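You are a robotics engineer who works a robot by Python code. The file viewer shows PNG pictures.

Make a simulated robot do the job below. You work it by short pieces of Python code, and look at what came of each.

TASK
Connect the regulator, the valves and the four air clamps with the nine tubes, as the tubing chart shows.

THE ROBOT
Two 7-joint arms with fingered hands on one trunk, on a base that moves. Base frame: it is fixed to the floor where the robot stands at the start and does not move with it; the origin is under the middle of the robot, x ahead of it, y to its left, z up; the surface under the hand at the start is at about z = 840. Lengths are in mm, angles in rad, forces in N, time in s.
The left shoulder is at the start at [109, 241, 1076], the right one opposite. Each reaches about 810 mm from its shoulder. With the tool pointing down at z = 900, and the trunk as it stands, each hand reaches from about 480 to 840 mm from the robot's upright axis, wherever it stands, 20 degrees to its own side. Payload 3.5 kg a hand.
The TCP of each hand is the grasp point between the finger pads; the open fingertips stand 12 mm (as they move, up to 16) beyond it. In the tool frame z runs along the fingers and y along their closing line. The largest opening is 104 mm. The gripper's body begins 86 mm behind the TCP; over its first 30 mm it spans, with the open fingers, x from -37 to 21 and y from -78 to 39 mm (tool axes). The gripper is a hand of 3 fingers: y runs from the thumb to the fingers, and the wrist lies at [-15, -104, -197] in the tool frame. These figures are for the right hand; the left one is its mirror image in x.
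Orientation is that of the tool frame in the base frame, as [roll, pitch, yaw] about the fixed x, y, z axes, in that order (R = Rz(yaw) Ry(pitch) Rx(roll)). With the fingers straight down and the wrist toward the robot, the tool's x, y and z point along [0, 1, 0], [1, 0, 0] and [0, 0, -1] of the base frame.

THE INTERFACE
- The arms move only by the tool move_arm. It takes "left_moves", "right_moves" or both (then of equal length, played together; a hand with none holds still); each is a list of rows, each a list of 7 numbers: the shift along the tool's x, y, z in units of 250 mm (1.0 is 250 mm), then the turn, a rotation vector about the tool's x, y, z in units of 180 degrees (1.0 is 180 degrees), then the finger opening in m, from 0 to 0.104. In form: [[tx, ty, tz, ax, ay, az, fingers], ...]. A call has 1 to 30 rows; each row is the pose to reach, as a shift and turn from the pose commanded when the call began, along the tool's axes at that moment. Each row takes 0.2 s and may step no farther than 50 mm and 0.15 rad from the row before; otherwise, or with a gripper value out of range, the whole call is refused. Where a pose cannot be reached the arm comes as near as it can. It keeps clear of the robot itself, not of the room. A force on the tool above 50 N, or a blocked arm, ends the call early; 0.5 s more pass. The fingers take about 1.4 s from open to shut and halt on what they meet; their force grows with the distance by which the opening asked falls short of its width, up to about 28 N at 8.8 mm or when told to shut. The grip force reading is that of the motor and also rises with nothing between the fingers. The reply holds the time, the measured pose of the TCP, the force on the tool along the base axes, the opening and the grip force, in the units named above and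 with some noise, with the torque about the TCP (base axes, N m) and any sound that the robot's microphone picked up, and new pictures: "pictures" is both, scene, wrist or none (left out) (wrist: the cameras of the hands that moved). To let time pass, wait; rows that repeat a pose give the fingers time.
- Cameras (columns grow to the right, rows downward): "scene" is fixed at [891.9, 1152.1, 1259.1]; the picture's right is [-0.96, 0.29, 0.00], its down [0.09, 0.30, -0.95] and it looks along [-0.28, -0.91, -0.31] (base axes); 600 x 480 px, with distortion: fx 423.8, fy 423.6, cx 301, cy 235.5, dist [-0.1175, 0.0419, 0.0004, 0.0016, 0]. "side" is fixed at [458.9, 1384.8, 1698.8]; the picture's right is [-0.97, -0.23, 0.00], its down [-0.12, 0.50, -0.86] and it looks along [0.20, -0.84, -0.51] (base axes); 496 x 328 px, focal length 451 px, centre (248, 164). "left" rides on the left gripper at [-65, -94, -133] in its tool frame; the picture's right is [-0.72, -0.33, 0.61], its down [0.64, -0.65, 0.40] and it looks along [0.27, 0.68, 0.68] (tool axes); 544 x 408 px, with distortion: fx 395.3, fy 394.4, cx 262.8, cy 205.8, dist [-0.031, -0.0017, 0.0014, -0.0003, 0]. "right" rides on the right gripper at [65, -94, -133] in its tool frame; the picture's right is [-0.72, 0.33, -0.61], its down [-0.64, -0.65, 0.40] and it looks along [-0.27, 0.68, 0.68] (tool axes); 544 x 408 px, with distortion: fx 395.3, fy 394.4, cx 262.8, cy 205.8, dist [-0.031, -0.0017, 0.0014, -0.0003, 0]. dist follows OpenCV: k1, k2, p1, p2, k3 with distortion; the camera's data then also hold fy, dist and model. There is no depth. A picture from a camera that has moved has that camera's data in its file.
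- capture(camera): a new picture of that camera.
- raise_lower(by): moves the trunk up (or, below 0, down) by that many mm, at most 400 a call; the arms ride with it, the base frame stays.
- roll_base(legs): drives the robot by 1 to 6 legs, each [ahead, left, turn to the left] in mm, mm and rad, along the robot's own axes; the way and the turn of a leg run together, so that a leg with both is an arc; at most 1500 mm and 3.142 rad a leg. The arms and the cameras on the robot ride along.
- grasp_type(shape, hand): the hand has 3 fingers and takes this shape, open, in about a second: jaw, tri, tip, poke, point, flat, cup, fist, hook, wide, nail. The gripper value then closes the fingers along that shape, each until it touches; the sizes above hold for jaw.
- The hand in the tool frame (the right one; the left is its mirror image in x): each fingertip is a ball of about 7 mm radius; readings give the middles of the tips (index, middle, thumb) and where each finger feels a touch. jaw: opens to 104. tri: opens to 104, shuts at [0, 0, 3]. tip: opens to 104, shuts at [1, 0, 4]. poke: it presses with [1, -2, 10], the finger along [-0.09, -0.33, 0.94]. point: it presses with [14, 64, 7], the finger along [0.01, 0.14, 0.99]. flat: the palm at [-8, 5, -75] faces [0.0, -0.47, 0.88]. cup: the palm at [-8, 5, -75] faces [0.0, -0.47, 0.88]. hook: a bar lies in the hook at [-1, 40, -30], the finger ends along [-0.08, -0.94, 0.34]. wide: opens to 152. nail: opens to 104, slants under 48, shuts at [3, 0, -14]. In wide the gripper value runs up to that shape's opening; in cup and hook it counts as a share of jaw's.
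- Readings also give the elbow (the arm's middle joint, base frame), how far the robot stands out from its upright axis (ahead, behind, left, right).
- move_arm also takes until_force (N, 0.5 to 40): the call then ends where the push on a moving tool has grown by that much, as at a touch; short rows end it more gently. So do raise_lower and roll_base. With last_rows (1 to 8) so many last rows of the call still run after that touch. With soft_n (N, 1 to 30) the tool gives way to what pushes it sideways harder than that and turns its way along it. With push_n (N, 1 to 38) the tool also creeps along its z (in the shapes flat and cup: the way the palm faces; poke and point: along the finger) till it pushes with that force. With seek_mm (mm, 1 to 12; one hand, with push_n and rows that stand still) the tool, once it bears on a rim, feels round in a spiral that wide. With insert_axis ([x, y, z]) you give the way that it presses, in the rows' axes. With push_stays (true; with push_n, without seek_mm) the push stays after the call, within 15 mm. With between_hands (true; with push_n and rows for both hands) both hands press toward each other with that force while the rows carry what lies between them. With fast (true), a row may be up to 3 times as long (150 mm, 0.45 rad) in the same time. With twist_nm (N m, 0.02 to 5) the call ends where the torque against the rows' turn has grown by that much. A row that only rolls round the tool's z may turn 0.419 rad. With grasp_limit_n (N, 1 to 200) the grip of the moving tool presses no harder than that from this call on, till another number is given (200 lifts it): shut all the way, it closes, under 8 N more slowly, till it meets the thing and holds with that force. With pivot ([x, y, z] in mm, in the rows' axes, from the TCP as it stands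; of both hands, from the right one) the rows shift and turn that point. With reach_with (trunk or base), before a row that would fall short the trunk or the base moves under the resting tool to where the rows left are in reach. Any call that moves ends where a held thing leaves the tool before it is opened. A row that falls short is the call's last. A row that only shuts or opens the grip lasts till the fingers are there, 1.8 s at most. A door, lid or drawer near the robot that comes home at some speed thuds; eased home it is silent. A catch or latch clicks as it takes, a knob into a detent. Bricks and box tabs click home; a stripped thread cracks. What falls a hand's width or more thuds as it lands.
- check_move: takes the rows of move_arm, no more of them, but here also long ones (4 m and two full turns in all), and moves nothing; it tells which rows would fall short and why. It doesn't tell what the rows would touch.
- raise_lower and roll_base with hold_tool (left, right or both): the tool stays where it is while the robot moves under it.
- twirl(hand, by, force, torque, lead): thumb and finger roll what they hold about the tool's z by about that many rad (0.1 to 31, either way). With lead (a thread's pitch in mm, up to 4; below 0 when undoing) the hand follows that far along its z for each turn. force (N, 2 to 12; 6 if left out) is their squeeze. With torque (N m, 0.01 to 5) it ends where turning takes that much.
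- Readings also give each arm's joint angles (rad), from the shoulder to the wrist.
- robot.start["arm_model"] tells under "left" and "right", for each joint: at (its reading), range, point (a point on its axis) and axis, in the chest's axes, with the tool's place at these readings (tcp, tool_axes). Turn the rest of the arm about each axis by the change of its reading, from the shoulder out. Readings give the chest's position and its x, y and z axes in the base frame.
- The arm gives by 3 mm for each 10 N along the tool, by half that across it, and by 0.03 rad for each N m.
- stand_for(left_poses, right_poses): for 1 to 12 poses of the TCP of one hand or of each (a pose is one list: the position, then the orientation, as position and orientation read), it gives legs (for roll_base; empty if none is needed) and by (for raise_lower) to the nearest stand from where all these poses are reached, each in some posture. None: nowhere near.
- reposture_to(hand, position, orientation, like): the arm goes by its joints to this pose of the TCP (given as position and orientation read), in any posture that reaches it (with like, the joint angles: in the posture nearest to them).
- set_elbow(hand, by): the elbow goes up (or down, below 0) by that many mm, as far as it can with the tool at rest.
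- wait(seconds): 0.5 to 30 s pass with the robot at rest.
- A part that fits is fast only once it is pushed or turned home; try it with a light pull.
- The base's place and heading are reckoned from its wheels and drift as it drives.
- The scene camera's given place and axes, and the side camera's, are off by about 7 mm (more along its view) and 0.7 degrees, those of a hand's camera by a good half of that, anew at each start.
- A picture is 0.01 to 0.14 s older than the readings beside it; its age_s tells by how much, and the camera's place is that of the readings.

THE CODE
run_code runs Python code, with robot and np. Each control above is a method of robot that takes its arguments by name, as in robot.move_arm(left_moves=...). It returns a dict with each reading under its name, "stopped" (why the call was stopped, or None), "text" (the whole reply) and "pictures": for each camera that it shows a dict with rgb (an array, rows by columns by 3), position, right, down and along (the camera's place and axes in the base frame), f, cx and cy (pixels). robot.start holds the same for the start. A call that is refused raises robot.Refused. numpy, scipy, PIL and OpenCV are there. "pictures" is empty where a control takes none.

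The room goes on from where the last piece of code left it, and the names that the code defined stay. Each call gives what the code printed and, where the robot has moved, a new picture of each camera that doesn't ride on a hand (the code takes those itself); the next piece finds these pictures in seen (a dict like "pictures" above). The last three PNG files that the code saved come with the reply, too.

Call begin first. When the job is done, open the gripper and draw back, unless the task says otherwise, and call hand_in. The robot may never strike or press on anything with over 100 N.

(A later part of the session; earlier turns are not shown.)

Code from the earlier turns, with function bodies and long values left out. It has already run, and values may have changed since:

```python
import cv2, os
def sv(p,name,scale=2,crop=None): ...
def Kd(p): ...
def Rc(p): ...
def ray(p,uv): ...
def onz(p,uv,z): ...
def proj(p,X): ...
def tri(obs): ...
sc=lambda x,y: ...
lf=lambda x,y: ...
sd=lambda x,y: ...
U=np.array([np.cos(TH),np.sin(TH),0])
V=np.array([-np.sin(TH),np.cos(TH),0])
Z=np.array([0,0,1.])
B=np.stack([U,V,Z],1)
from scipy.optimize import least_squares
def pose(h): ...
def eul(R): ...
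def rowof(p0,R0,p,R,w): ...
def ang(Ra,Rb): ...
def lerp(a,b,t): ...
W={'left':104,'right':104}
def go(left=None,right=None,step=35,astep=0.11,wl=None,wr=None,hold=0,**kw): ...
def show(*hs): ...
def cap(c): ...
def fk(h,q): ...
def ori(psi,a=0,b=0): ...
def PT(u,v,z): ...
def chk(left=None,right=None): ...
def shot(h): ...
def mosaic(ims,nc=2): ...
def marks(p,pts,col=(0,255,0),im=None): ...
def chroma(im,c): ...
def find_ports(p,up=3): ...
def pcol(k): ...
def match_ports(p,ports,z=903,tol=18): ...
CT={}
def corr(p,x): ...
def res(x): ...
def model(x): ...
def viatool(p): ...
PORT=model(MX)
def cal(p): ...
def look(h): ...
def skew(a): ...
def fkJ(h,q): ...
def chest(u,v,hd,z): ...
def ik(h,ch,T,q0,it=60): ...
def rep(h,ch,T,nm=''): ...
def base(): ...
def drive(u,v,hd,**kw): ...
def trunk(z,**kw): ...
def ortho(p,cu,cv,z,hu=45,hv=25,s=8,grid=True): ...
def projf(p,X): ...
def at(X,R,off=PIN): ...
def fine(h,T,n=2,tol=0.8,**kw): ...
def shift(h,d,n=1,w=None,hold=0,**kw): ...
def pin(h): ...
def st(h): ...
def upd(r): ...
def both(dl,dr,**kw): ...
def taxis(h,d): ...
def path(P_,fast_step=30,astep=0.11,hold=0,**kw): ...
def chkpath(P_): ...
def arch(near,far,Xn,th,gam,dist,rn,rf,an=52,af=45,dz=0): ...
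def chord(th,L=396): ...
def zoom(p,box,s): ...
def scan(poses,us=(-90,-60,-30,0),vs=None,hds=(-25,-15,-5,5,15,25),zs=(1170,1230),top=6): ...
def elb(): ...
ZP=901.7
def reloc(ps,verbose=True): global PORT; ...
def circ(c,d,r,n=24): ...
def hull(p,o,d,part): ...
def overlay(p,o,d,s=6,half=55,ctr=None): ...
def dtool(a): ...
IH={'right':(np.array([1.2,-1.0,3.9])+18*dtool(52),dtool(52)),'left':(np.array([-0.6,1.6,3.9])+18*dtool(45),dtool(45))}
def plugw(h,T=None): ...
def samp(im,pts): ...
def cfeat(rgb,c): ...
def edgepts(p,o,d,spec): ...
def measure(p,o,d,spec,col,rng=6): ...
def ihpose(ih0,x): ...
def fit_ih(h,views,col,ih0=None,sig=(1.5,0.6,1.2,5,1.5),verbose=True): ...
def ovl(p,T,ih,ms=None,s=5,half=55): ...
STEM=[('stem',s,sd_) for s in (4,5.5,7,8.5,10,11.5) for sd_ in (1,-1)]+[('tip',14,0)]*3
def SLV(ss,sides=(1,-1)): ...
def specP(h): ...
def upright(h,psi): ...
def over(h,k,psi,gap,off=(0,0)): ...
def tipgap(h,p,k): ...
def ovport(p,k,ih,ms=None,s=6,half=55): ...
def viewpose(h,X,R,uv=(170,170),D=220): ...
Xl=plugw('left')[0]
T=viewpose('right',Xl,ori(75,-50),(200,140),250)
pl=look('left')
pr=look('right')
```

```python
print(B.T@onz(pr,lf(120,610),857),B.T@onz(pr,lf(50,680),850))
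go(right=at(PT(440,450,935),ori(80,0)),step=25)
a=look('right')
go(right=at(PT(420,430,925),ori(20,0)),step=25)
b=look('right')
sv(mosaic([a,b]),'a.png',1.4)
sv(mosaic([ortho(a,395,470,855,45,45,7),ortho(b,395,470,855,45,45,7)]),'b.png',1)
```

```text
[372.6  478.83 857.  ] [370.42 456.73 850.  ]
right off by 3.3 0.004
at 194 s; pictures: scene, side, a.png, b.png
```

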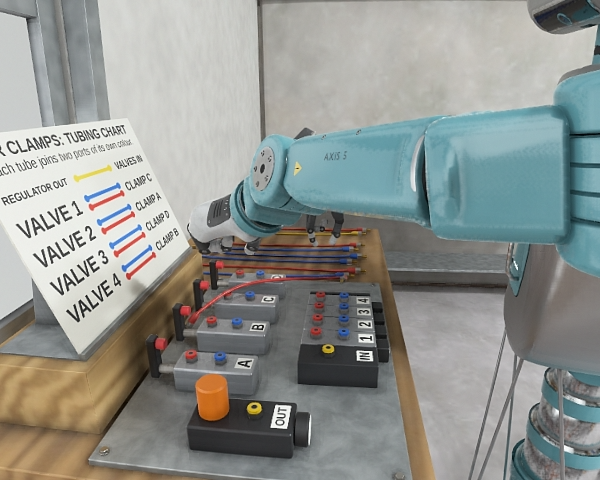

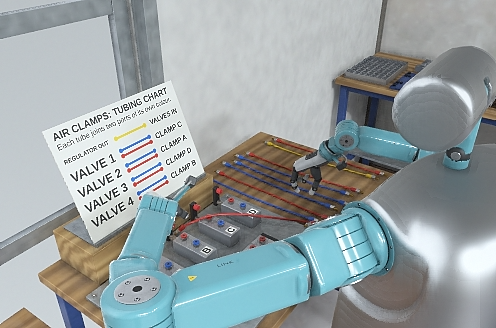

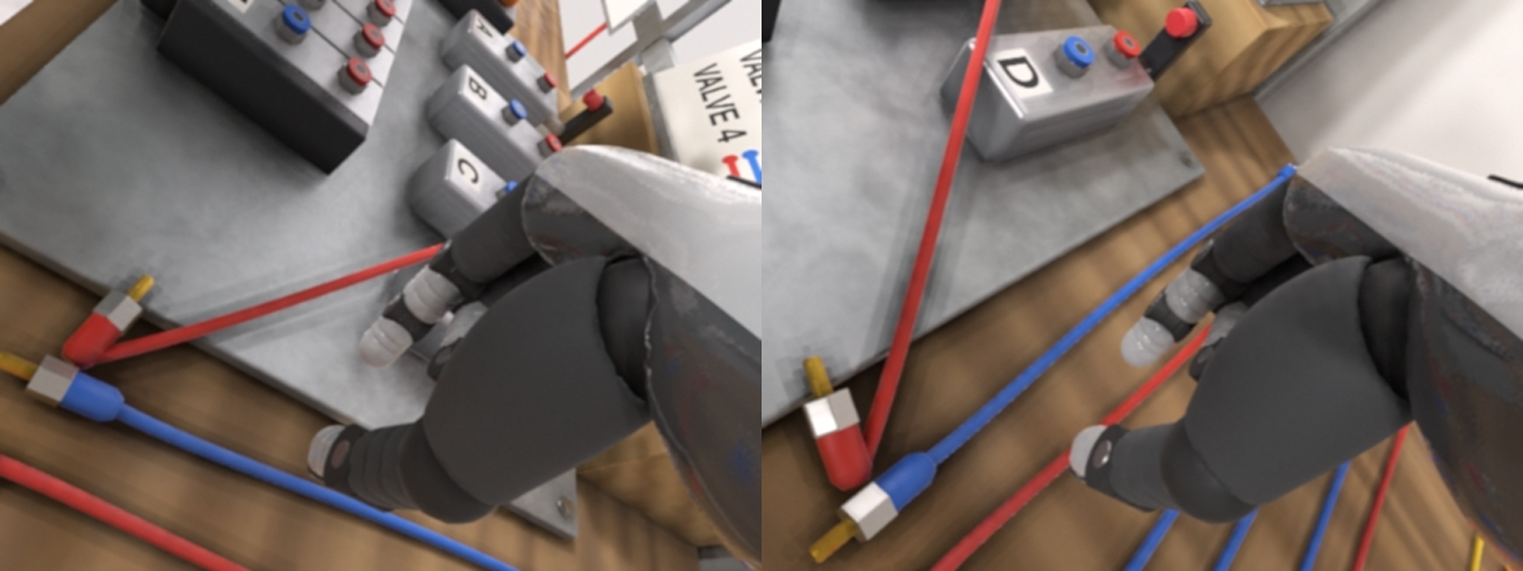

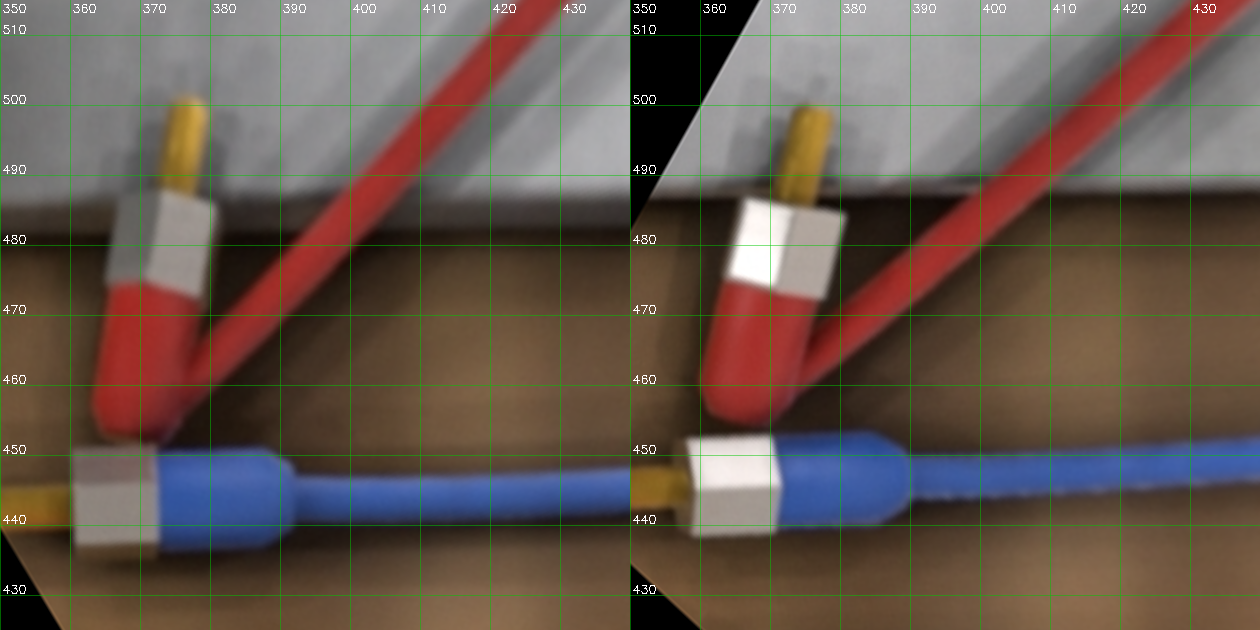

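```python
go(left=at(PT(400,900,1160),ori(-30,0)),right=at(PT(380,430,1100),ori(70,0)),step=30)
drive(0,440,-8); trunk(1142); show(); elb()
go(right=at(PT(385,400,915),ori(90,15)),step=25)
a=look('right')
sv(np.vstack([ortho(a,355,420,846.5,45,32,8),cv2.resize(a['rgb'].astype(np.uint8),(720,540))]),'a.png',1)
```

```text
left off by 3.1 0.009
base [ -6.2 450.4  -8.1]
left uvz [ 403.13  725.82 1077.1 ] z [ 0.01 -0.   -1.  ] y [ 0.97 -0.25  0.01] F [ 0.41  0.06 -0.3 ] w 26.5 g 0.1 q [ 1.01  1.87 -0.31  2.46  1.71 -1.22  0.7 ]
right uvz [ 509.9  266.3 1015.3] z [ 0.01 -0.   -1.  ] y [ 0.08  1.   -0.  ] F [-0.13  0.05 -0.9 ] w 27.4 g 0.0 q [ 1.38  0.38 -0.64  1.43  1.52 -1.78 -0.73]
elbows [ 117.37  970.16 1216.  ] [ 307.69   64.89 1057.3 ]
at 204 s; pictures: scene, side, a.png
```

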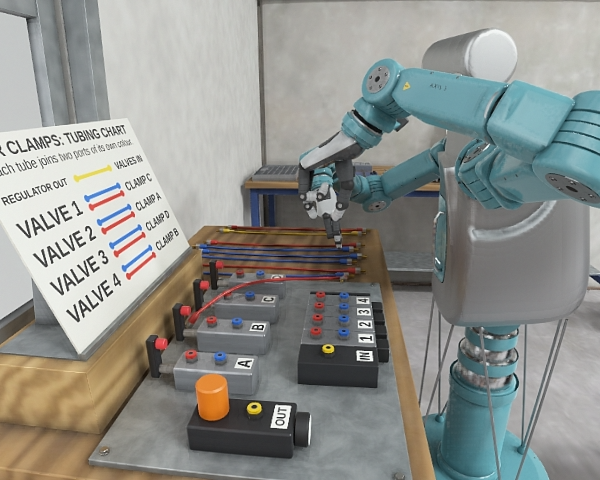

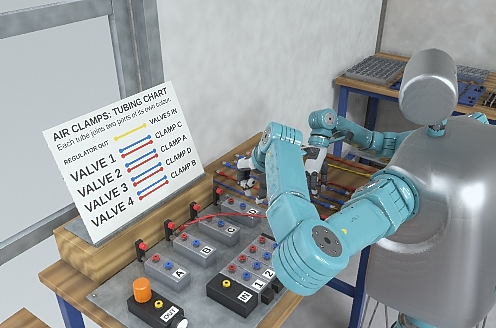

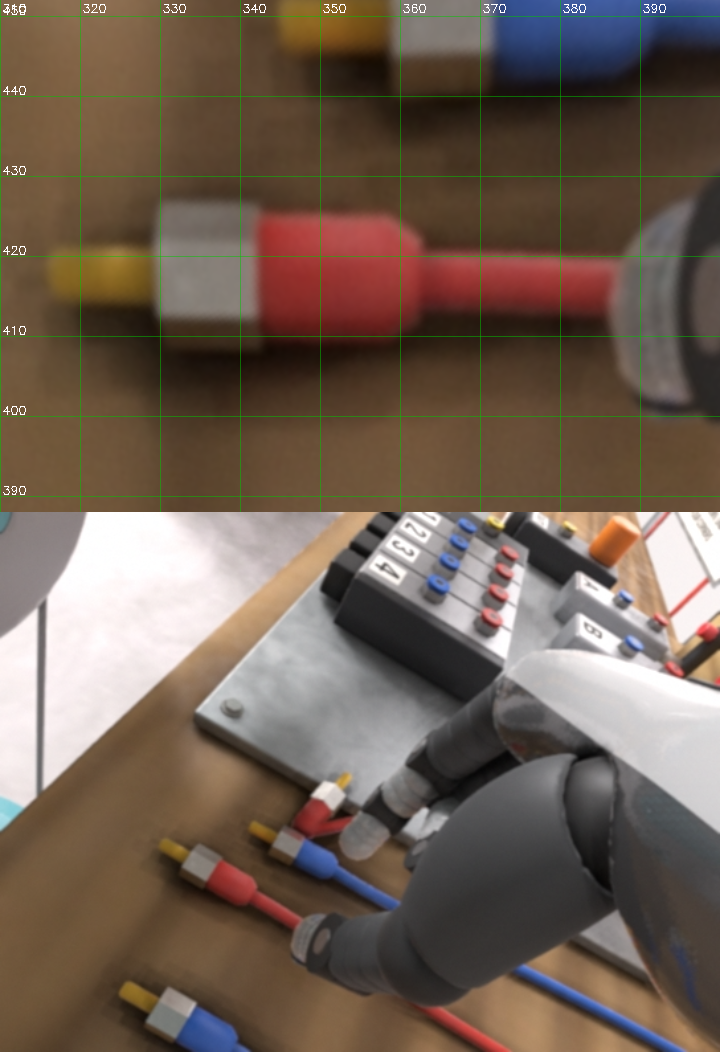

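```python
SPT=STEM+SLV((-14,-16,-18,-20,-22,-24,-26))
def fit_table(ps,col,u,v,yaw,z=846.5,spec=SPT,free_z=False,verbose=True):
    """u,v: hex front; yaw: heading of the stem (deg from U)"""
    def od(x):
        a=np.radians(x[2]); e=np.radians(x[4]); return PT(x[0],x[1],x[3]),np.cos(e)*(np.cos(a)*U+np.sin(a)*V)+np.sin(e)*Z
    x0=np.array([u,v,yaw,z,0,0,0.]); x=x0.copy(); sg=np.array([6,6,15,5 if free_z else 0.05,20 if free_z else 0.05,0.5,0.5])
    for rng in (8,5,3):
        ms=[measure(p,*od(x),spec,col,rng) for p in ps]
        def rs(x):
            o=list((x-x0)/sg)
            for p,m in zip(ps,ms):
                uv,_=edgepts(p,*od(x),spec)
                o+=[((q-uv[i])@n-(x[5] if spec[i][0]=='slv' else x[6]))/0.4 for i,q,n in m]
            return np.array(o)
        s=least_squares(rs,x,loss='soft_l1'); x=s.x
    if verbose: print('plug u,v,yaw,z,el,bias',x,'pts',[len(m) for m in ms],'rms',round(0.4*np.sqrt(np.mean(s.fun[7:]**2)),2))
    return od(x),x,ms
I3=(np.zeros(3),np.eye(3))
(o,d),x,ms=fit_table([a],'r',329.5,417.5,180)
def pick(h,o,d,a,back=6,lim=12,w=26,push=3,touch=2.5):
    yaw=np.degrees(np.arctan2(d@V,d@U))
    near=d@U<0
    psi=(90 if h=='right' else -90)+((yaw%360-180) if near else yaw)
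    s=(-1 if near else 1)*(1 if h=='left' else -1)
    R=ori(psi,s*a); X=o-d*back
    W[h]=w
    go(**{h:at(X+Z*40,R)},step=20)
    fine(h,at(X+Z*14,R),step=10)
    shift(h,-Z*15,n=15,until_force=touch)
    upd(robot.move_arm(**{h+'_moves':[[0,0,0,0,0,0,w/1000]]*3},push_n=push,insert_axis=taxis(h,-Z))); st(h)
    r=upd(robot.move_arm(**{h+'_moves':[[0,0,0,0,0,0,0]]*5},push_n=push,insert_axis=taxis(h,-Z),grasp_limit_n=lim)); W[h]=0; st(h)
    p,R=pose(h); IH[h]=(R.T@(o-p),R.T@d); print('in hand',IH[h])
pick('right',o,d,40,back=6,lim=12)
p1=look('right')
shift('right',Z*10,n=4); st('right')
p2=look('right')
sv(np.hstack([ovl(a,I3,(o,d),ms[0],5),ovl(p1,p1['tool'],IH['right'],None,5),ovl(p2,p2['tool'],IH['right'],None,5)]),'a.png',1)
```

```text
plug u,v,yaw,z,el,bias [331.39 416.52 179.77 846.5   -0.     1.32   0.76] pts [27] rms 0.75
right off by 3.0 0.007
right pin [336.74 415.38 849.62] F [0.83 0.34 3.1 ] w 24.0 g 0.0 tips [[-0.4, 19.9, 4.5], [1.4, -19.8, 2.7]] touch [None, None, [-5.3, -21.6, 12.1]]
right pin [335.49 417.9  851.32] F [0.65 0.27 4.2 ] w 10.3 g 7.9 tips [[2.8, 8.1, 3.2], [1.9, -9.7, 2.2]] touch [[0.5, 4.9, 3.7], None, [-0.3, -6.6, 4.1]]
in hand (array([ 0.04, -1.79,  9.82]), array([ 0.77, -0.  ,  0.64]))
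right pin [335.9  417.41 857.92] F [ 0.36 -0.61 -0.8 ] w 5.9 g 5.4 tips [[1.0, 7.3, 3.3], [1.7, -7.4, 2.6]] touch [[-1.5, 5.2, 6.8], None, [-0.4, -5.3, 4.0]]
at 215 s; pictures: scene, side, a.png
```

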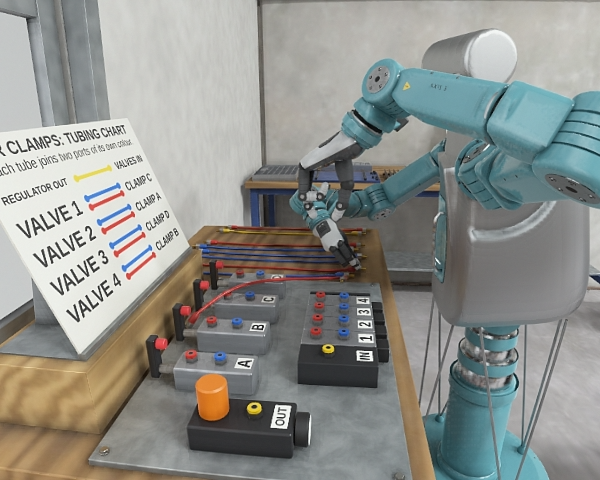

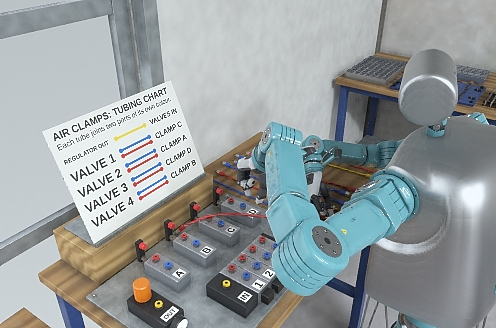

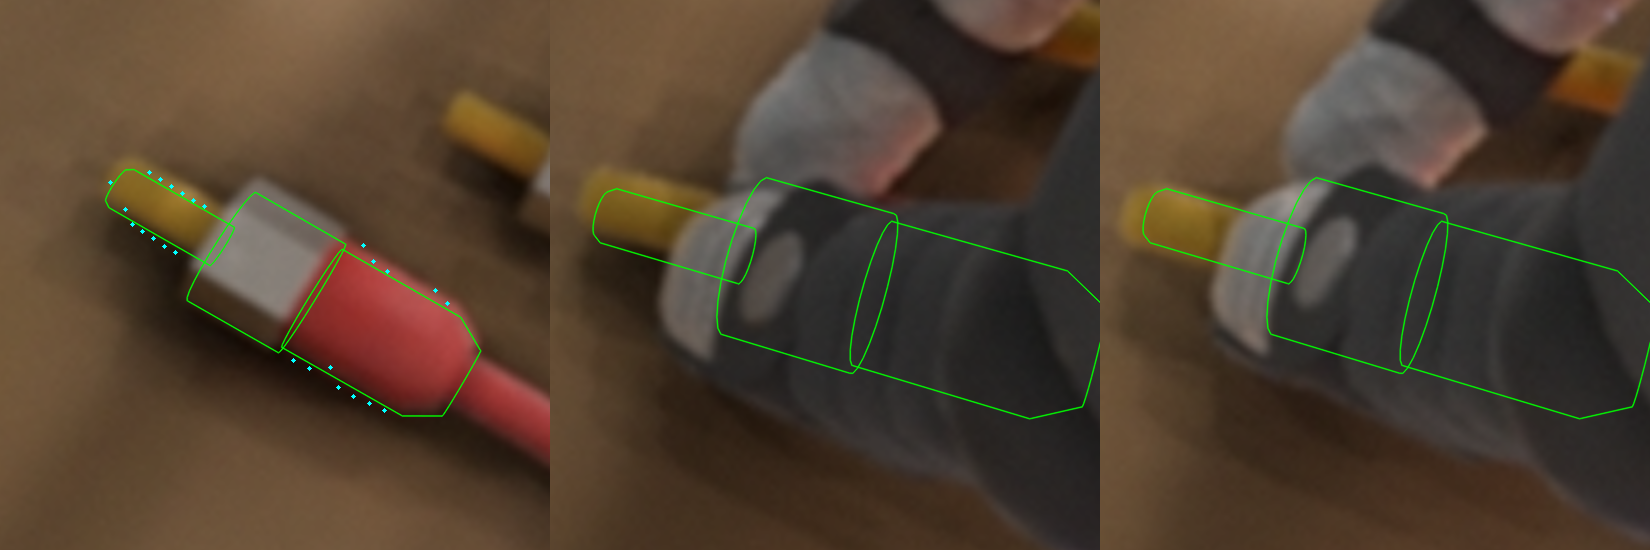

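```python
shift('right',-Z*5,n=3); st('right')
shift('right',[0,0,0],w=26,hold=2)
go(right=at(PT(370,410,890),ori(90,30)),step=15)
a=look('right')
sv(ortho(a,355,420,846.5,45,32,8),'a.png',1)
```

```text
right pin [335.11 415.68 853.82] F [-0.03 -0.45  0.9 ] w 5.3 g 5.2 tips [[1.4, 7.2, 3.2], [2.1, -9.0, 1.6]] touch [[-2.1, 5.0, 6.9], None, [-0.8, -3.9, 3.9]]
right off by 3.5 0.002
at 220 s; pictures: scene, side, a.png
```

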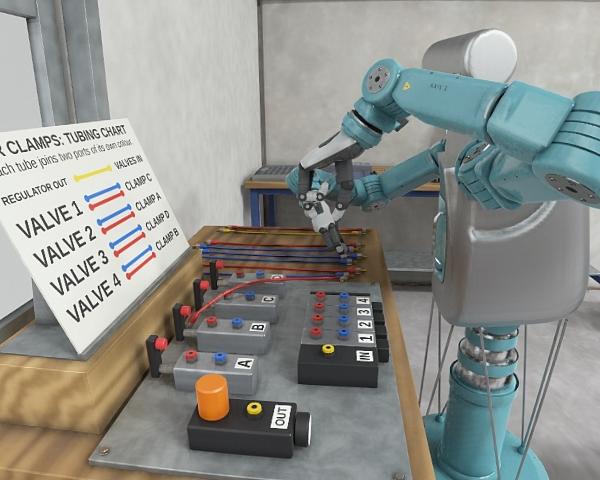

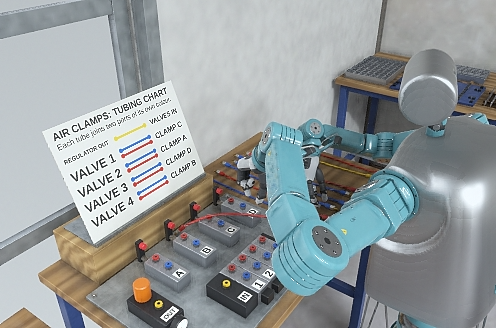

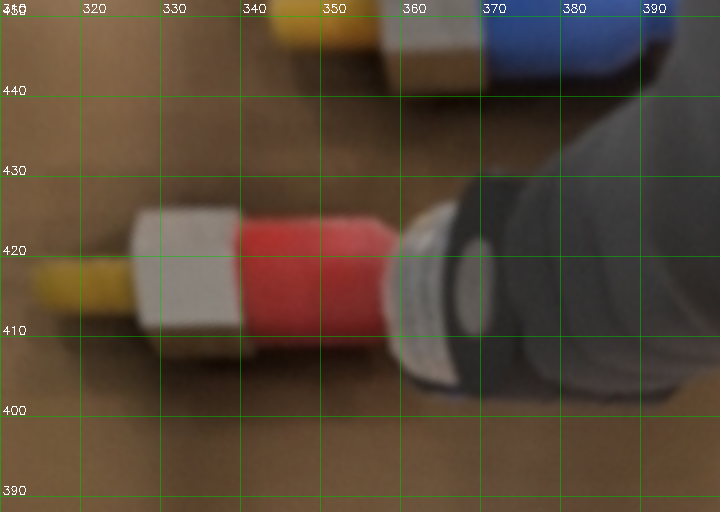

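```python
def cfeat(rgb,c):
    r,g,b=rgb[...,0],rgb[...,1],rgb[...,2]
    return {'r':(r-g)/300,'b':(b-r)/300,'y':((r+g)/2-b)/300,'s':((r+g)/2-b)/300}[c]
(o,d),x,ms=fit_table([a],'r',327,416.5,180)
def pick(h,o,d,a,back=6,lim=12,w=24,pre=1.5,touch=2.5,b=0):
    yaw=np.degrees(np.arctan2(d@V,d@U))
    near=d@U<0
    psi=(90 if h=='right' else -90)+((yaw%360-180) if near else yaw)
    s=(-1 if near else 1)*(1 if h=='left' else -1)
    R=ori(psi,s*a); X=o-d*back
    W[h]=w
    go(**{h:at(X+Z*30,R)},step=20)
    fine(h,at(X+Z*13,R),step=10)
    shift(h,-Z*15,n=15,until_force=touch); st(h)
    shift(h,-Z*pre,n=2); st(h)
    r=upd(robot.move_arm(**{h+'_moves':[[0,0,0,0,0,0,0]]*3},grasp_limit_n=lim)); W[h]=0; st(h)
    p,R=pose(h); IH[h]=(R.T@(o-p),R.T@d); print('in hand',IH[h])
pick('right',o,d,50,back=6.5,lim=12)
p1=look('right')
shift('right',Z*12,n=4); st('right')
p2=look('right')
sv(np.hstack([ovl(a,I3,(o,d),ms[0],5),ovl(p1,p1['tool'],IH['right'],None,5),ovl(p2,p2['tool'],IH['right'],None,5)]),'a.png',1)
```

```text
plug u,v,yaw,z,el,bias [329.22 416.35 181.06 846.5   -0.     0.65   0.22] pts [29] rms 0.14
right pin [333.03 416.48 849.25] F [-0.04  0.63  1.2 ] w 23.3 g 0.0 tips [[0.4, 19.7, 4.2], [0.8, -19.6, 3.1]] touch [None, None, [-4.7, -21.4, 11.8]]
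right pin [333.95 417.4  848.85] F [ 1.55 -0.33  3.8 ] w 24.2 g 0.1 tips [[0.4, 19.7, 4.2], [0.0, -20.0, 2.8]] touch [None, None, [-4.9, -21.7, 11.1]]
right pin [333.37 417.49 848.65] F [-0.89  0.06  4.1 ] w 9.3 g 12.7 tips [[2.7, 9.8, 3.8], [1.1, -13.6, 3.1]] touch [[0.5, 5.8, 4.8], [-13.8, 28.0, -27.3], [-0.9, -8.9, 5.3]]
in hand (array([ 1.03, -1.49,  8.07]), array([ 0.64, -0.  ,  0.77]))
right pin [333.16 415.66 858.45] F [0.07 0.35 1.7 ] w 1.4 g 0.1 tips [[0.7, 7.0, 3.7], [0.8, -7.0, 2.4]] touch [None, None, [-3.9, -5.8, 6.2]]
at 232 s; pictures: scene, side, a.png
```

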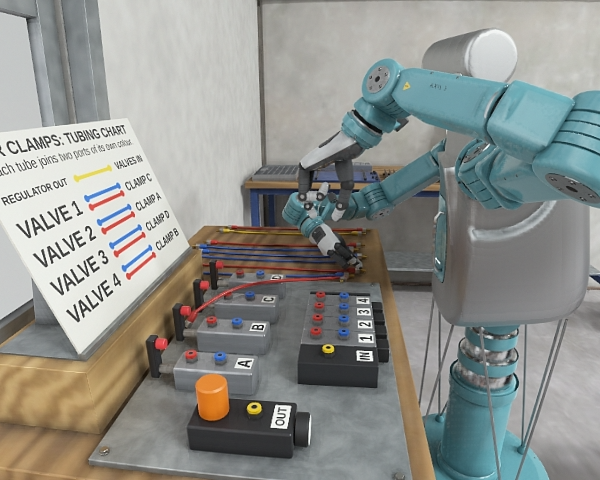

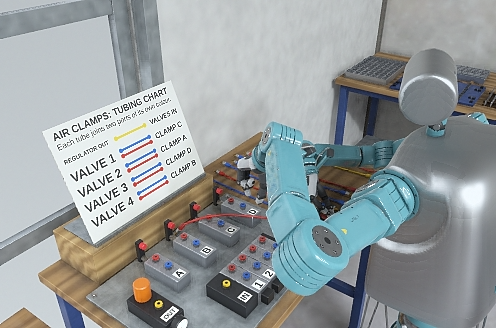

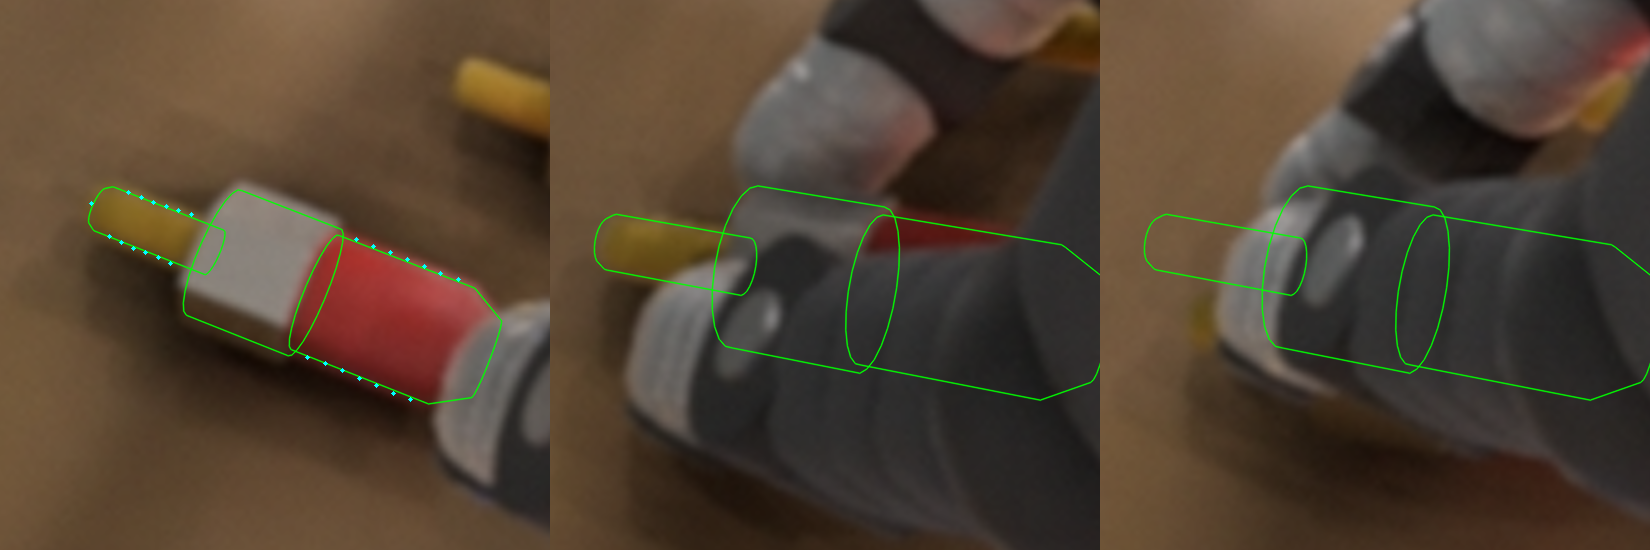

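```python
shift('right',Z*10,n=2,w=26)
go(right=at(PT(400,420,960),ori(80,10)),step=25)
go(right=at(PT(520,540,1000),ori(70,0)),step=25)
a=look('right')
go(left=at(PT(500,700,1020),ori(-30,0)),right=at(PT(450,380,1050),ori(60,0)),step=25)
b=look('left')
reloc([a,b])
sv(mosaic([a,b]),'a.png',1.5)
```

```text
right off by 3.1 0.006
right off by 5.3 0.007
map shift [-6.38  9.92] mrad 10.1
  right {'2r': [0.6, -0.5], '3r': [0.5, -0.3], '4r': [0.4, -0.2], '3b': [0.6, -0.2], 'Db': [0.2, -0.1]}
  left {'Dr': [-0.9, 0.6], 'Cr': [0.1, -0.6], 'Br': [-1.3, -0.0], 'Db': [-0.8, 0.6], 'Cb': [-0.9, 0.4]}
at 240 s; pictures: scene, side, a.png
```

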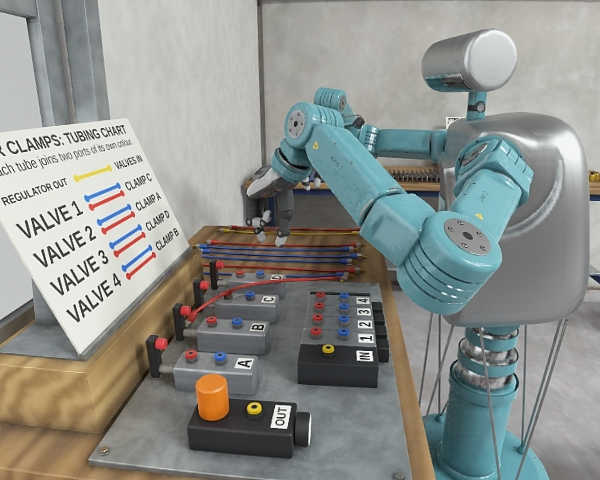

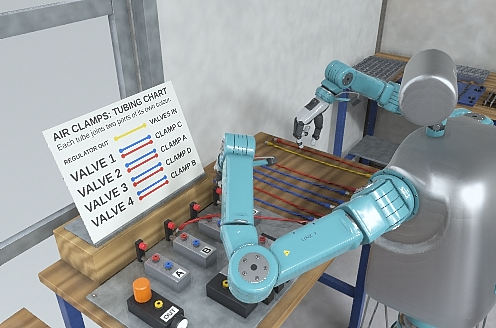

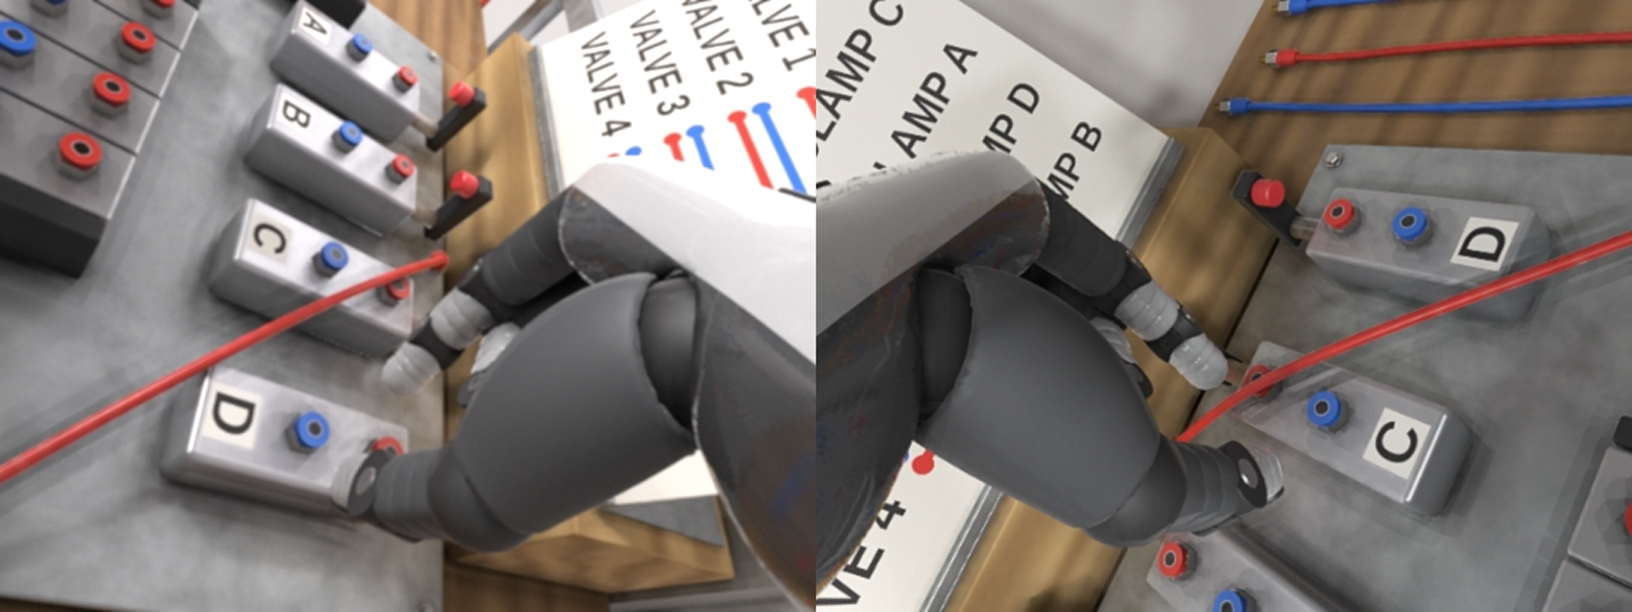

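```python
from scipy.interpolate import splprep,splev
def px(pts,s,ox=0,oy=0): return np.array([((x-ox+.5)/s-.5,(y-oy+.5)/s-.5) for x,y in pts])
def dens(P_,n):
    tck,_=splprep(np.array(P_).T,s=0,k=min(3,len(P_)-1)); return np.array(splev(np.linspace(0,1,n),tck)).T
def curve3d(pa,A,pb,Bp,n=12):
    Bd=dens(Bp,300); rb=[ray(pb,q) for q in Bd]; out=[]
    for q in dens(A,n):
        o,v=ray(pa,q); e=[abs((o2-o)@np.cross(v,v2))/np.linalg.norm(np.cross(v,v2)) for o2,v2 in rb]
        j=int(np.argmin(e))
        if e[j]<1.5: out.append(tri([(pa,q),(pb,Bd[j])])[0])
    return np.array(out)
C=curve3d(a,px([(0,475),(100,417),(200,363),(300,315),(380,280),(440,260)],1.5),b,px([(1632,236),(1550,267),(1450,303),(1350,343),(1280,376),(1220,412),(1182,440)],1.5,816),16)
print(C@B)
print({k:(B.T@PORT[k]).round() for k in ('Cr','Cb','Db','Dr','4r','Br')})
```

```text
[[457.7  556.21 878.07]
 [465.5  564.89 881.17]
 [473.88 573.94 884.41]
 [482.94 583.41 887.73]
 [492.37 593.1  891.36]
 [503.04 603.66 894.47]
 [514.7  615.02 897.33]
 [527.44 627.42 899.89]
 [541.42 641.09 902.13]
 [557.57 656.8  903.41]
 [576.78 675.35 902.87]
 [602.9  700.51 897.28]]
{'Cr': array([593., 682., 902.]), 'Cb': array([548., 681., 902.]), 'Db': array([549., 576., 902.]), 'Dr': array([594., 577., 902.]), '4r': array([412., 669., 902.]), 'Br': array([591., 787., 902.])}
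at 240 s; pictures: none, as the robot has not moved
```

```python
Rl=ori(-46,0)
go(left=at(PT(528,628,940),Rl),wl=24,step=20)
fine('left',at(PT(528,628,915),Rl),step=10)
a=look('left')
r=shift('left',-Z*28,n=10,until_force=3); print(r['stopped']); st('left')
b=look('left')
upd(robot.move_arm(left_moves=[[0,0,0,0,0,0,0]]*2,grasp_limit_n=10)); W['left']=0; st('left')
c=look('left')
sv(np.hstack([zoom(p,(170,170,370,370),2.5) for p in (a,b,c)]),'a.png',1)
```

```text
None
left pin [527.5  629.54 888.2 ] F [-0.18  0.68 -0.4 ] w 25.1 g 0.0 tips [[0.5, 19.0, 4.0], [-0.1, -19.9, 2.9]] touch None
left pin [527.5  629.54 888.3 ] F [-0.11 -0.26 -0.7 ] w 0.0 g 9.7 tips [[-1.3, 3.4, 4.0], [0.7, -4.6, 3.6]] touch None
at 249 s; pictures: scene, side, a.png
```

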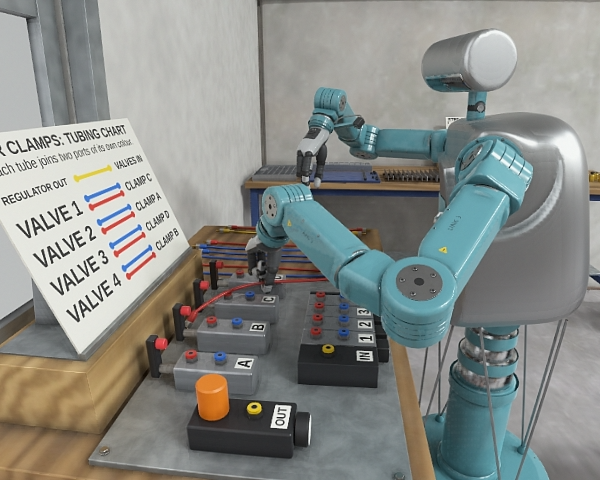

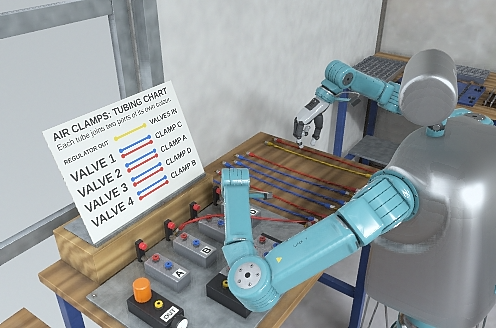

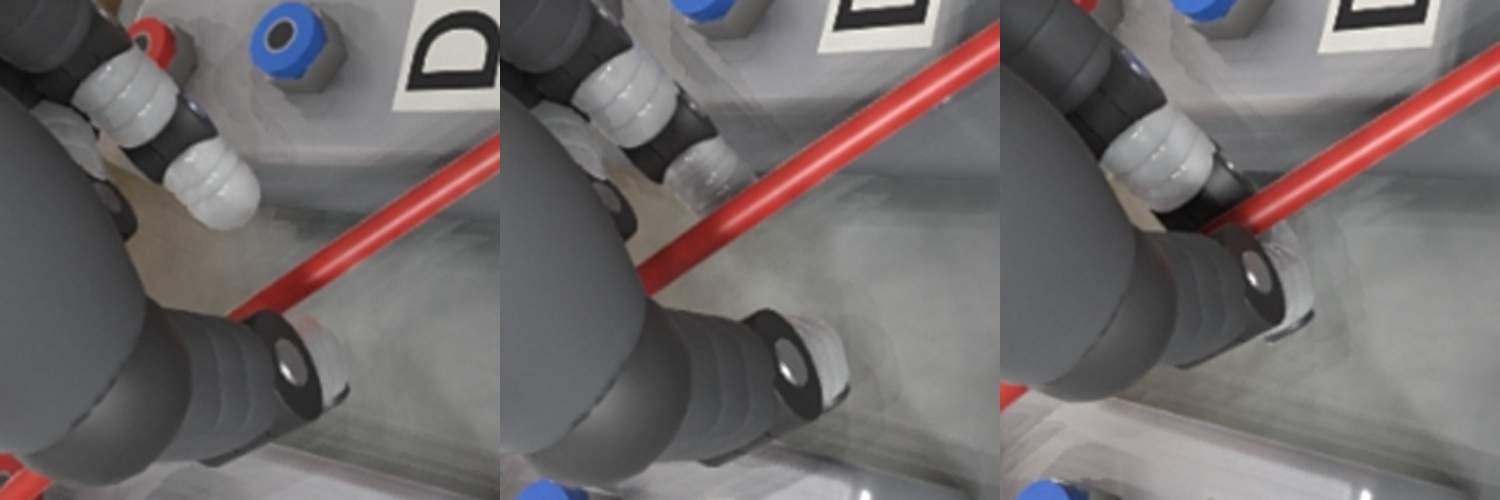

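```python
r=shift('left',Z*100-U*15,n=12,until_force=4); print(r['text'].split('\n')[-1][:100]); st('left')
a=cap('scene')
r=shift('left',Z*120-U*45-V*20,n=14,until_force=4); print(r['text'].split('\n')[-1][:100]); st('left')
b=cap('scene')
sv(np.hstack([zoom(p,(150,80,420,340),2.5) for p in (a,b)]),'a.png',1)
```

```text
chest axes: [[0.8444, -0.5027, -0.1852], [0.5115, 0.8593, 0.0], [0.1592, -0.0948, 0.9827]]
left pin [512.2  630.91 986.8 ] F [0.24 0.21 0.  ] w 0.0 g 10.6 tips [[-2.1, 3.2, 3.8], [0.7, -4.6, 3.6]] touch None
chest axes: [[0.8448, -0.5029, -0.1828], [0.5116, 0.8593, 0.0001], [0.157, -0.0935, 0.9832]]
left pin [ 467.31  609.4  1107.1 ] F [ 0.75  0.53 -1.2 ] w 0.0 g 10.1 tips [[-2.1, 3.2, 3.8], [0.7, -4.6, 3.6]] touch None
at 260 s; pictures: scene, side, a.png
```

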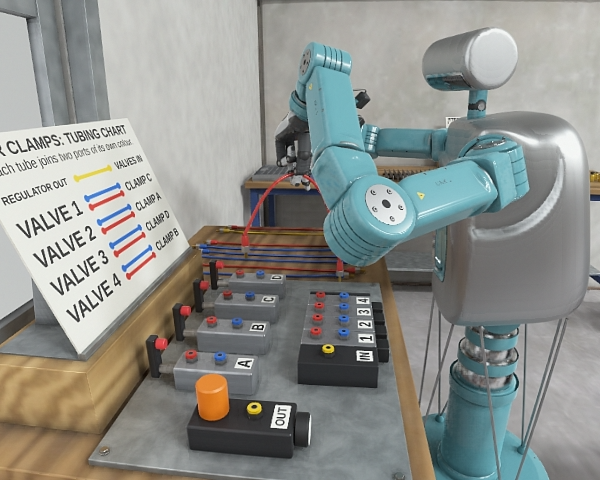

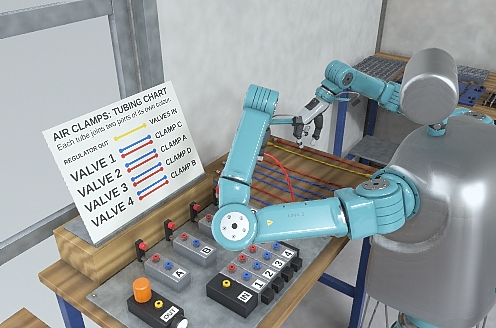

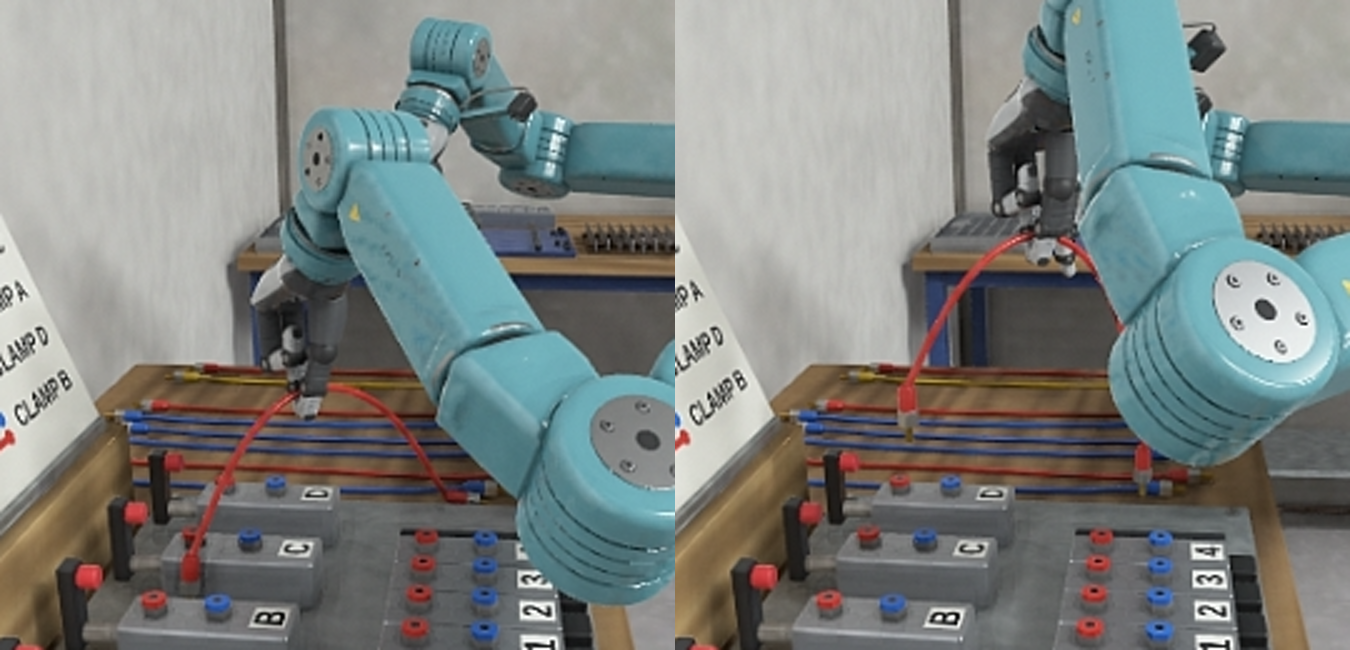

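```python
trunk(1262); st('left'); st('right')
drive(-60,700,-20); st('left'); st('right'); elb()
TLh=at(PT(480,730,1230),ori(-46,0))
TRv=at(PT(400,590,1060),ori(90,-38))
print(chk(left=TLh,right=TRv)[:200])
```

```text
left pin [ 467.98  609.58 1224.7 ] F [ 0.4 -0.7  0.1] w 0.0 g 9.9 tips [[-2.1, 3.2, 3.8], [0.7, -4.6, 3.6]] touch None
right pin [ 452.53  379.38 1166.4 ] F [1.04 0.11 0.  ] w 23.1 g 0.1 tips [[0.0, 18.3, 4.2], [-0.1, -20.9, 3.3]] touch None
base [-57.4 704.3 -19.9]
left pin [ 434.8   768.82 1225.  ] F [-0.31  0.74 -0.2 ] w 0.0 g 9.8 tips [[-2.1, 3.2, 3.8], [0.7, -4.6, 3.6]] touch None
right pin [ 373.88  548.   1169.2 ] F [ 0.44  0.51 -0.3 ] w 23.1 g 0.1 tips [[0.0, 18.3, 4.2], [-0.1, -20.9, 3.3]] touch None
elbows [ 339.57 1054.08 1224.5 ] [ 154.4   288.88 1214.9 ]
every row is in reach
left fingertips at the last pose, as now bent (base frame): [[722.0, 487.0, 1230.0], [730.0, 496.0, 1292.0], [721.0, 495.0, 1231.0]]
right fingertips at the last pose, as now ben
at 268 s; pictures: scene, side
```

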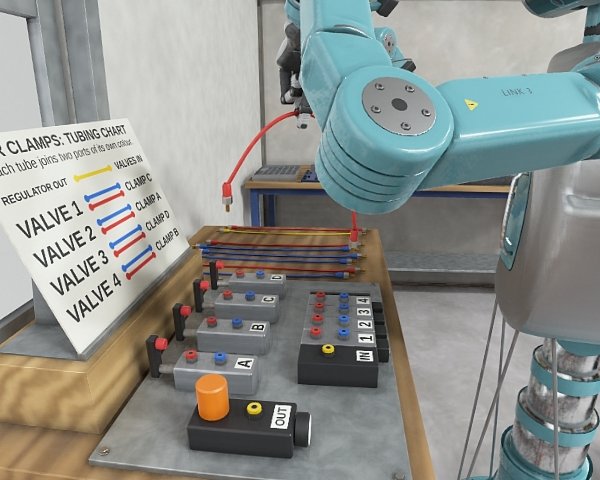

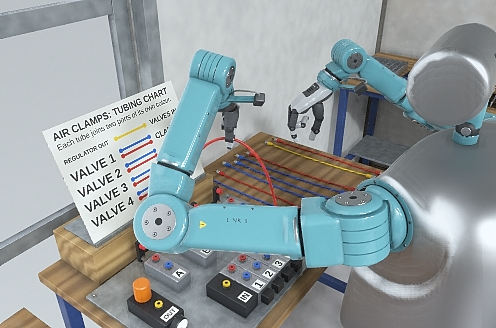

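```python
go(left=at(PT(490,745,1230),ori(-46,0)),step=12)
go(right=at(PT(370,590,1060),ori(90,-38)),step=20,wr=30)
a=look('right'); upd(robot.wait(seconds=0.7)); a2=look('right'); b=look('left')
sv(mosaic([a,a2,b,cap('scene')['rgb'][:408,:544]]),'a.png',1.3)
```

```text
at 279 s; pictures: scene, side, a.png
```

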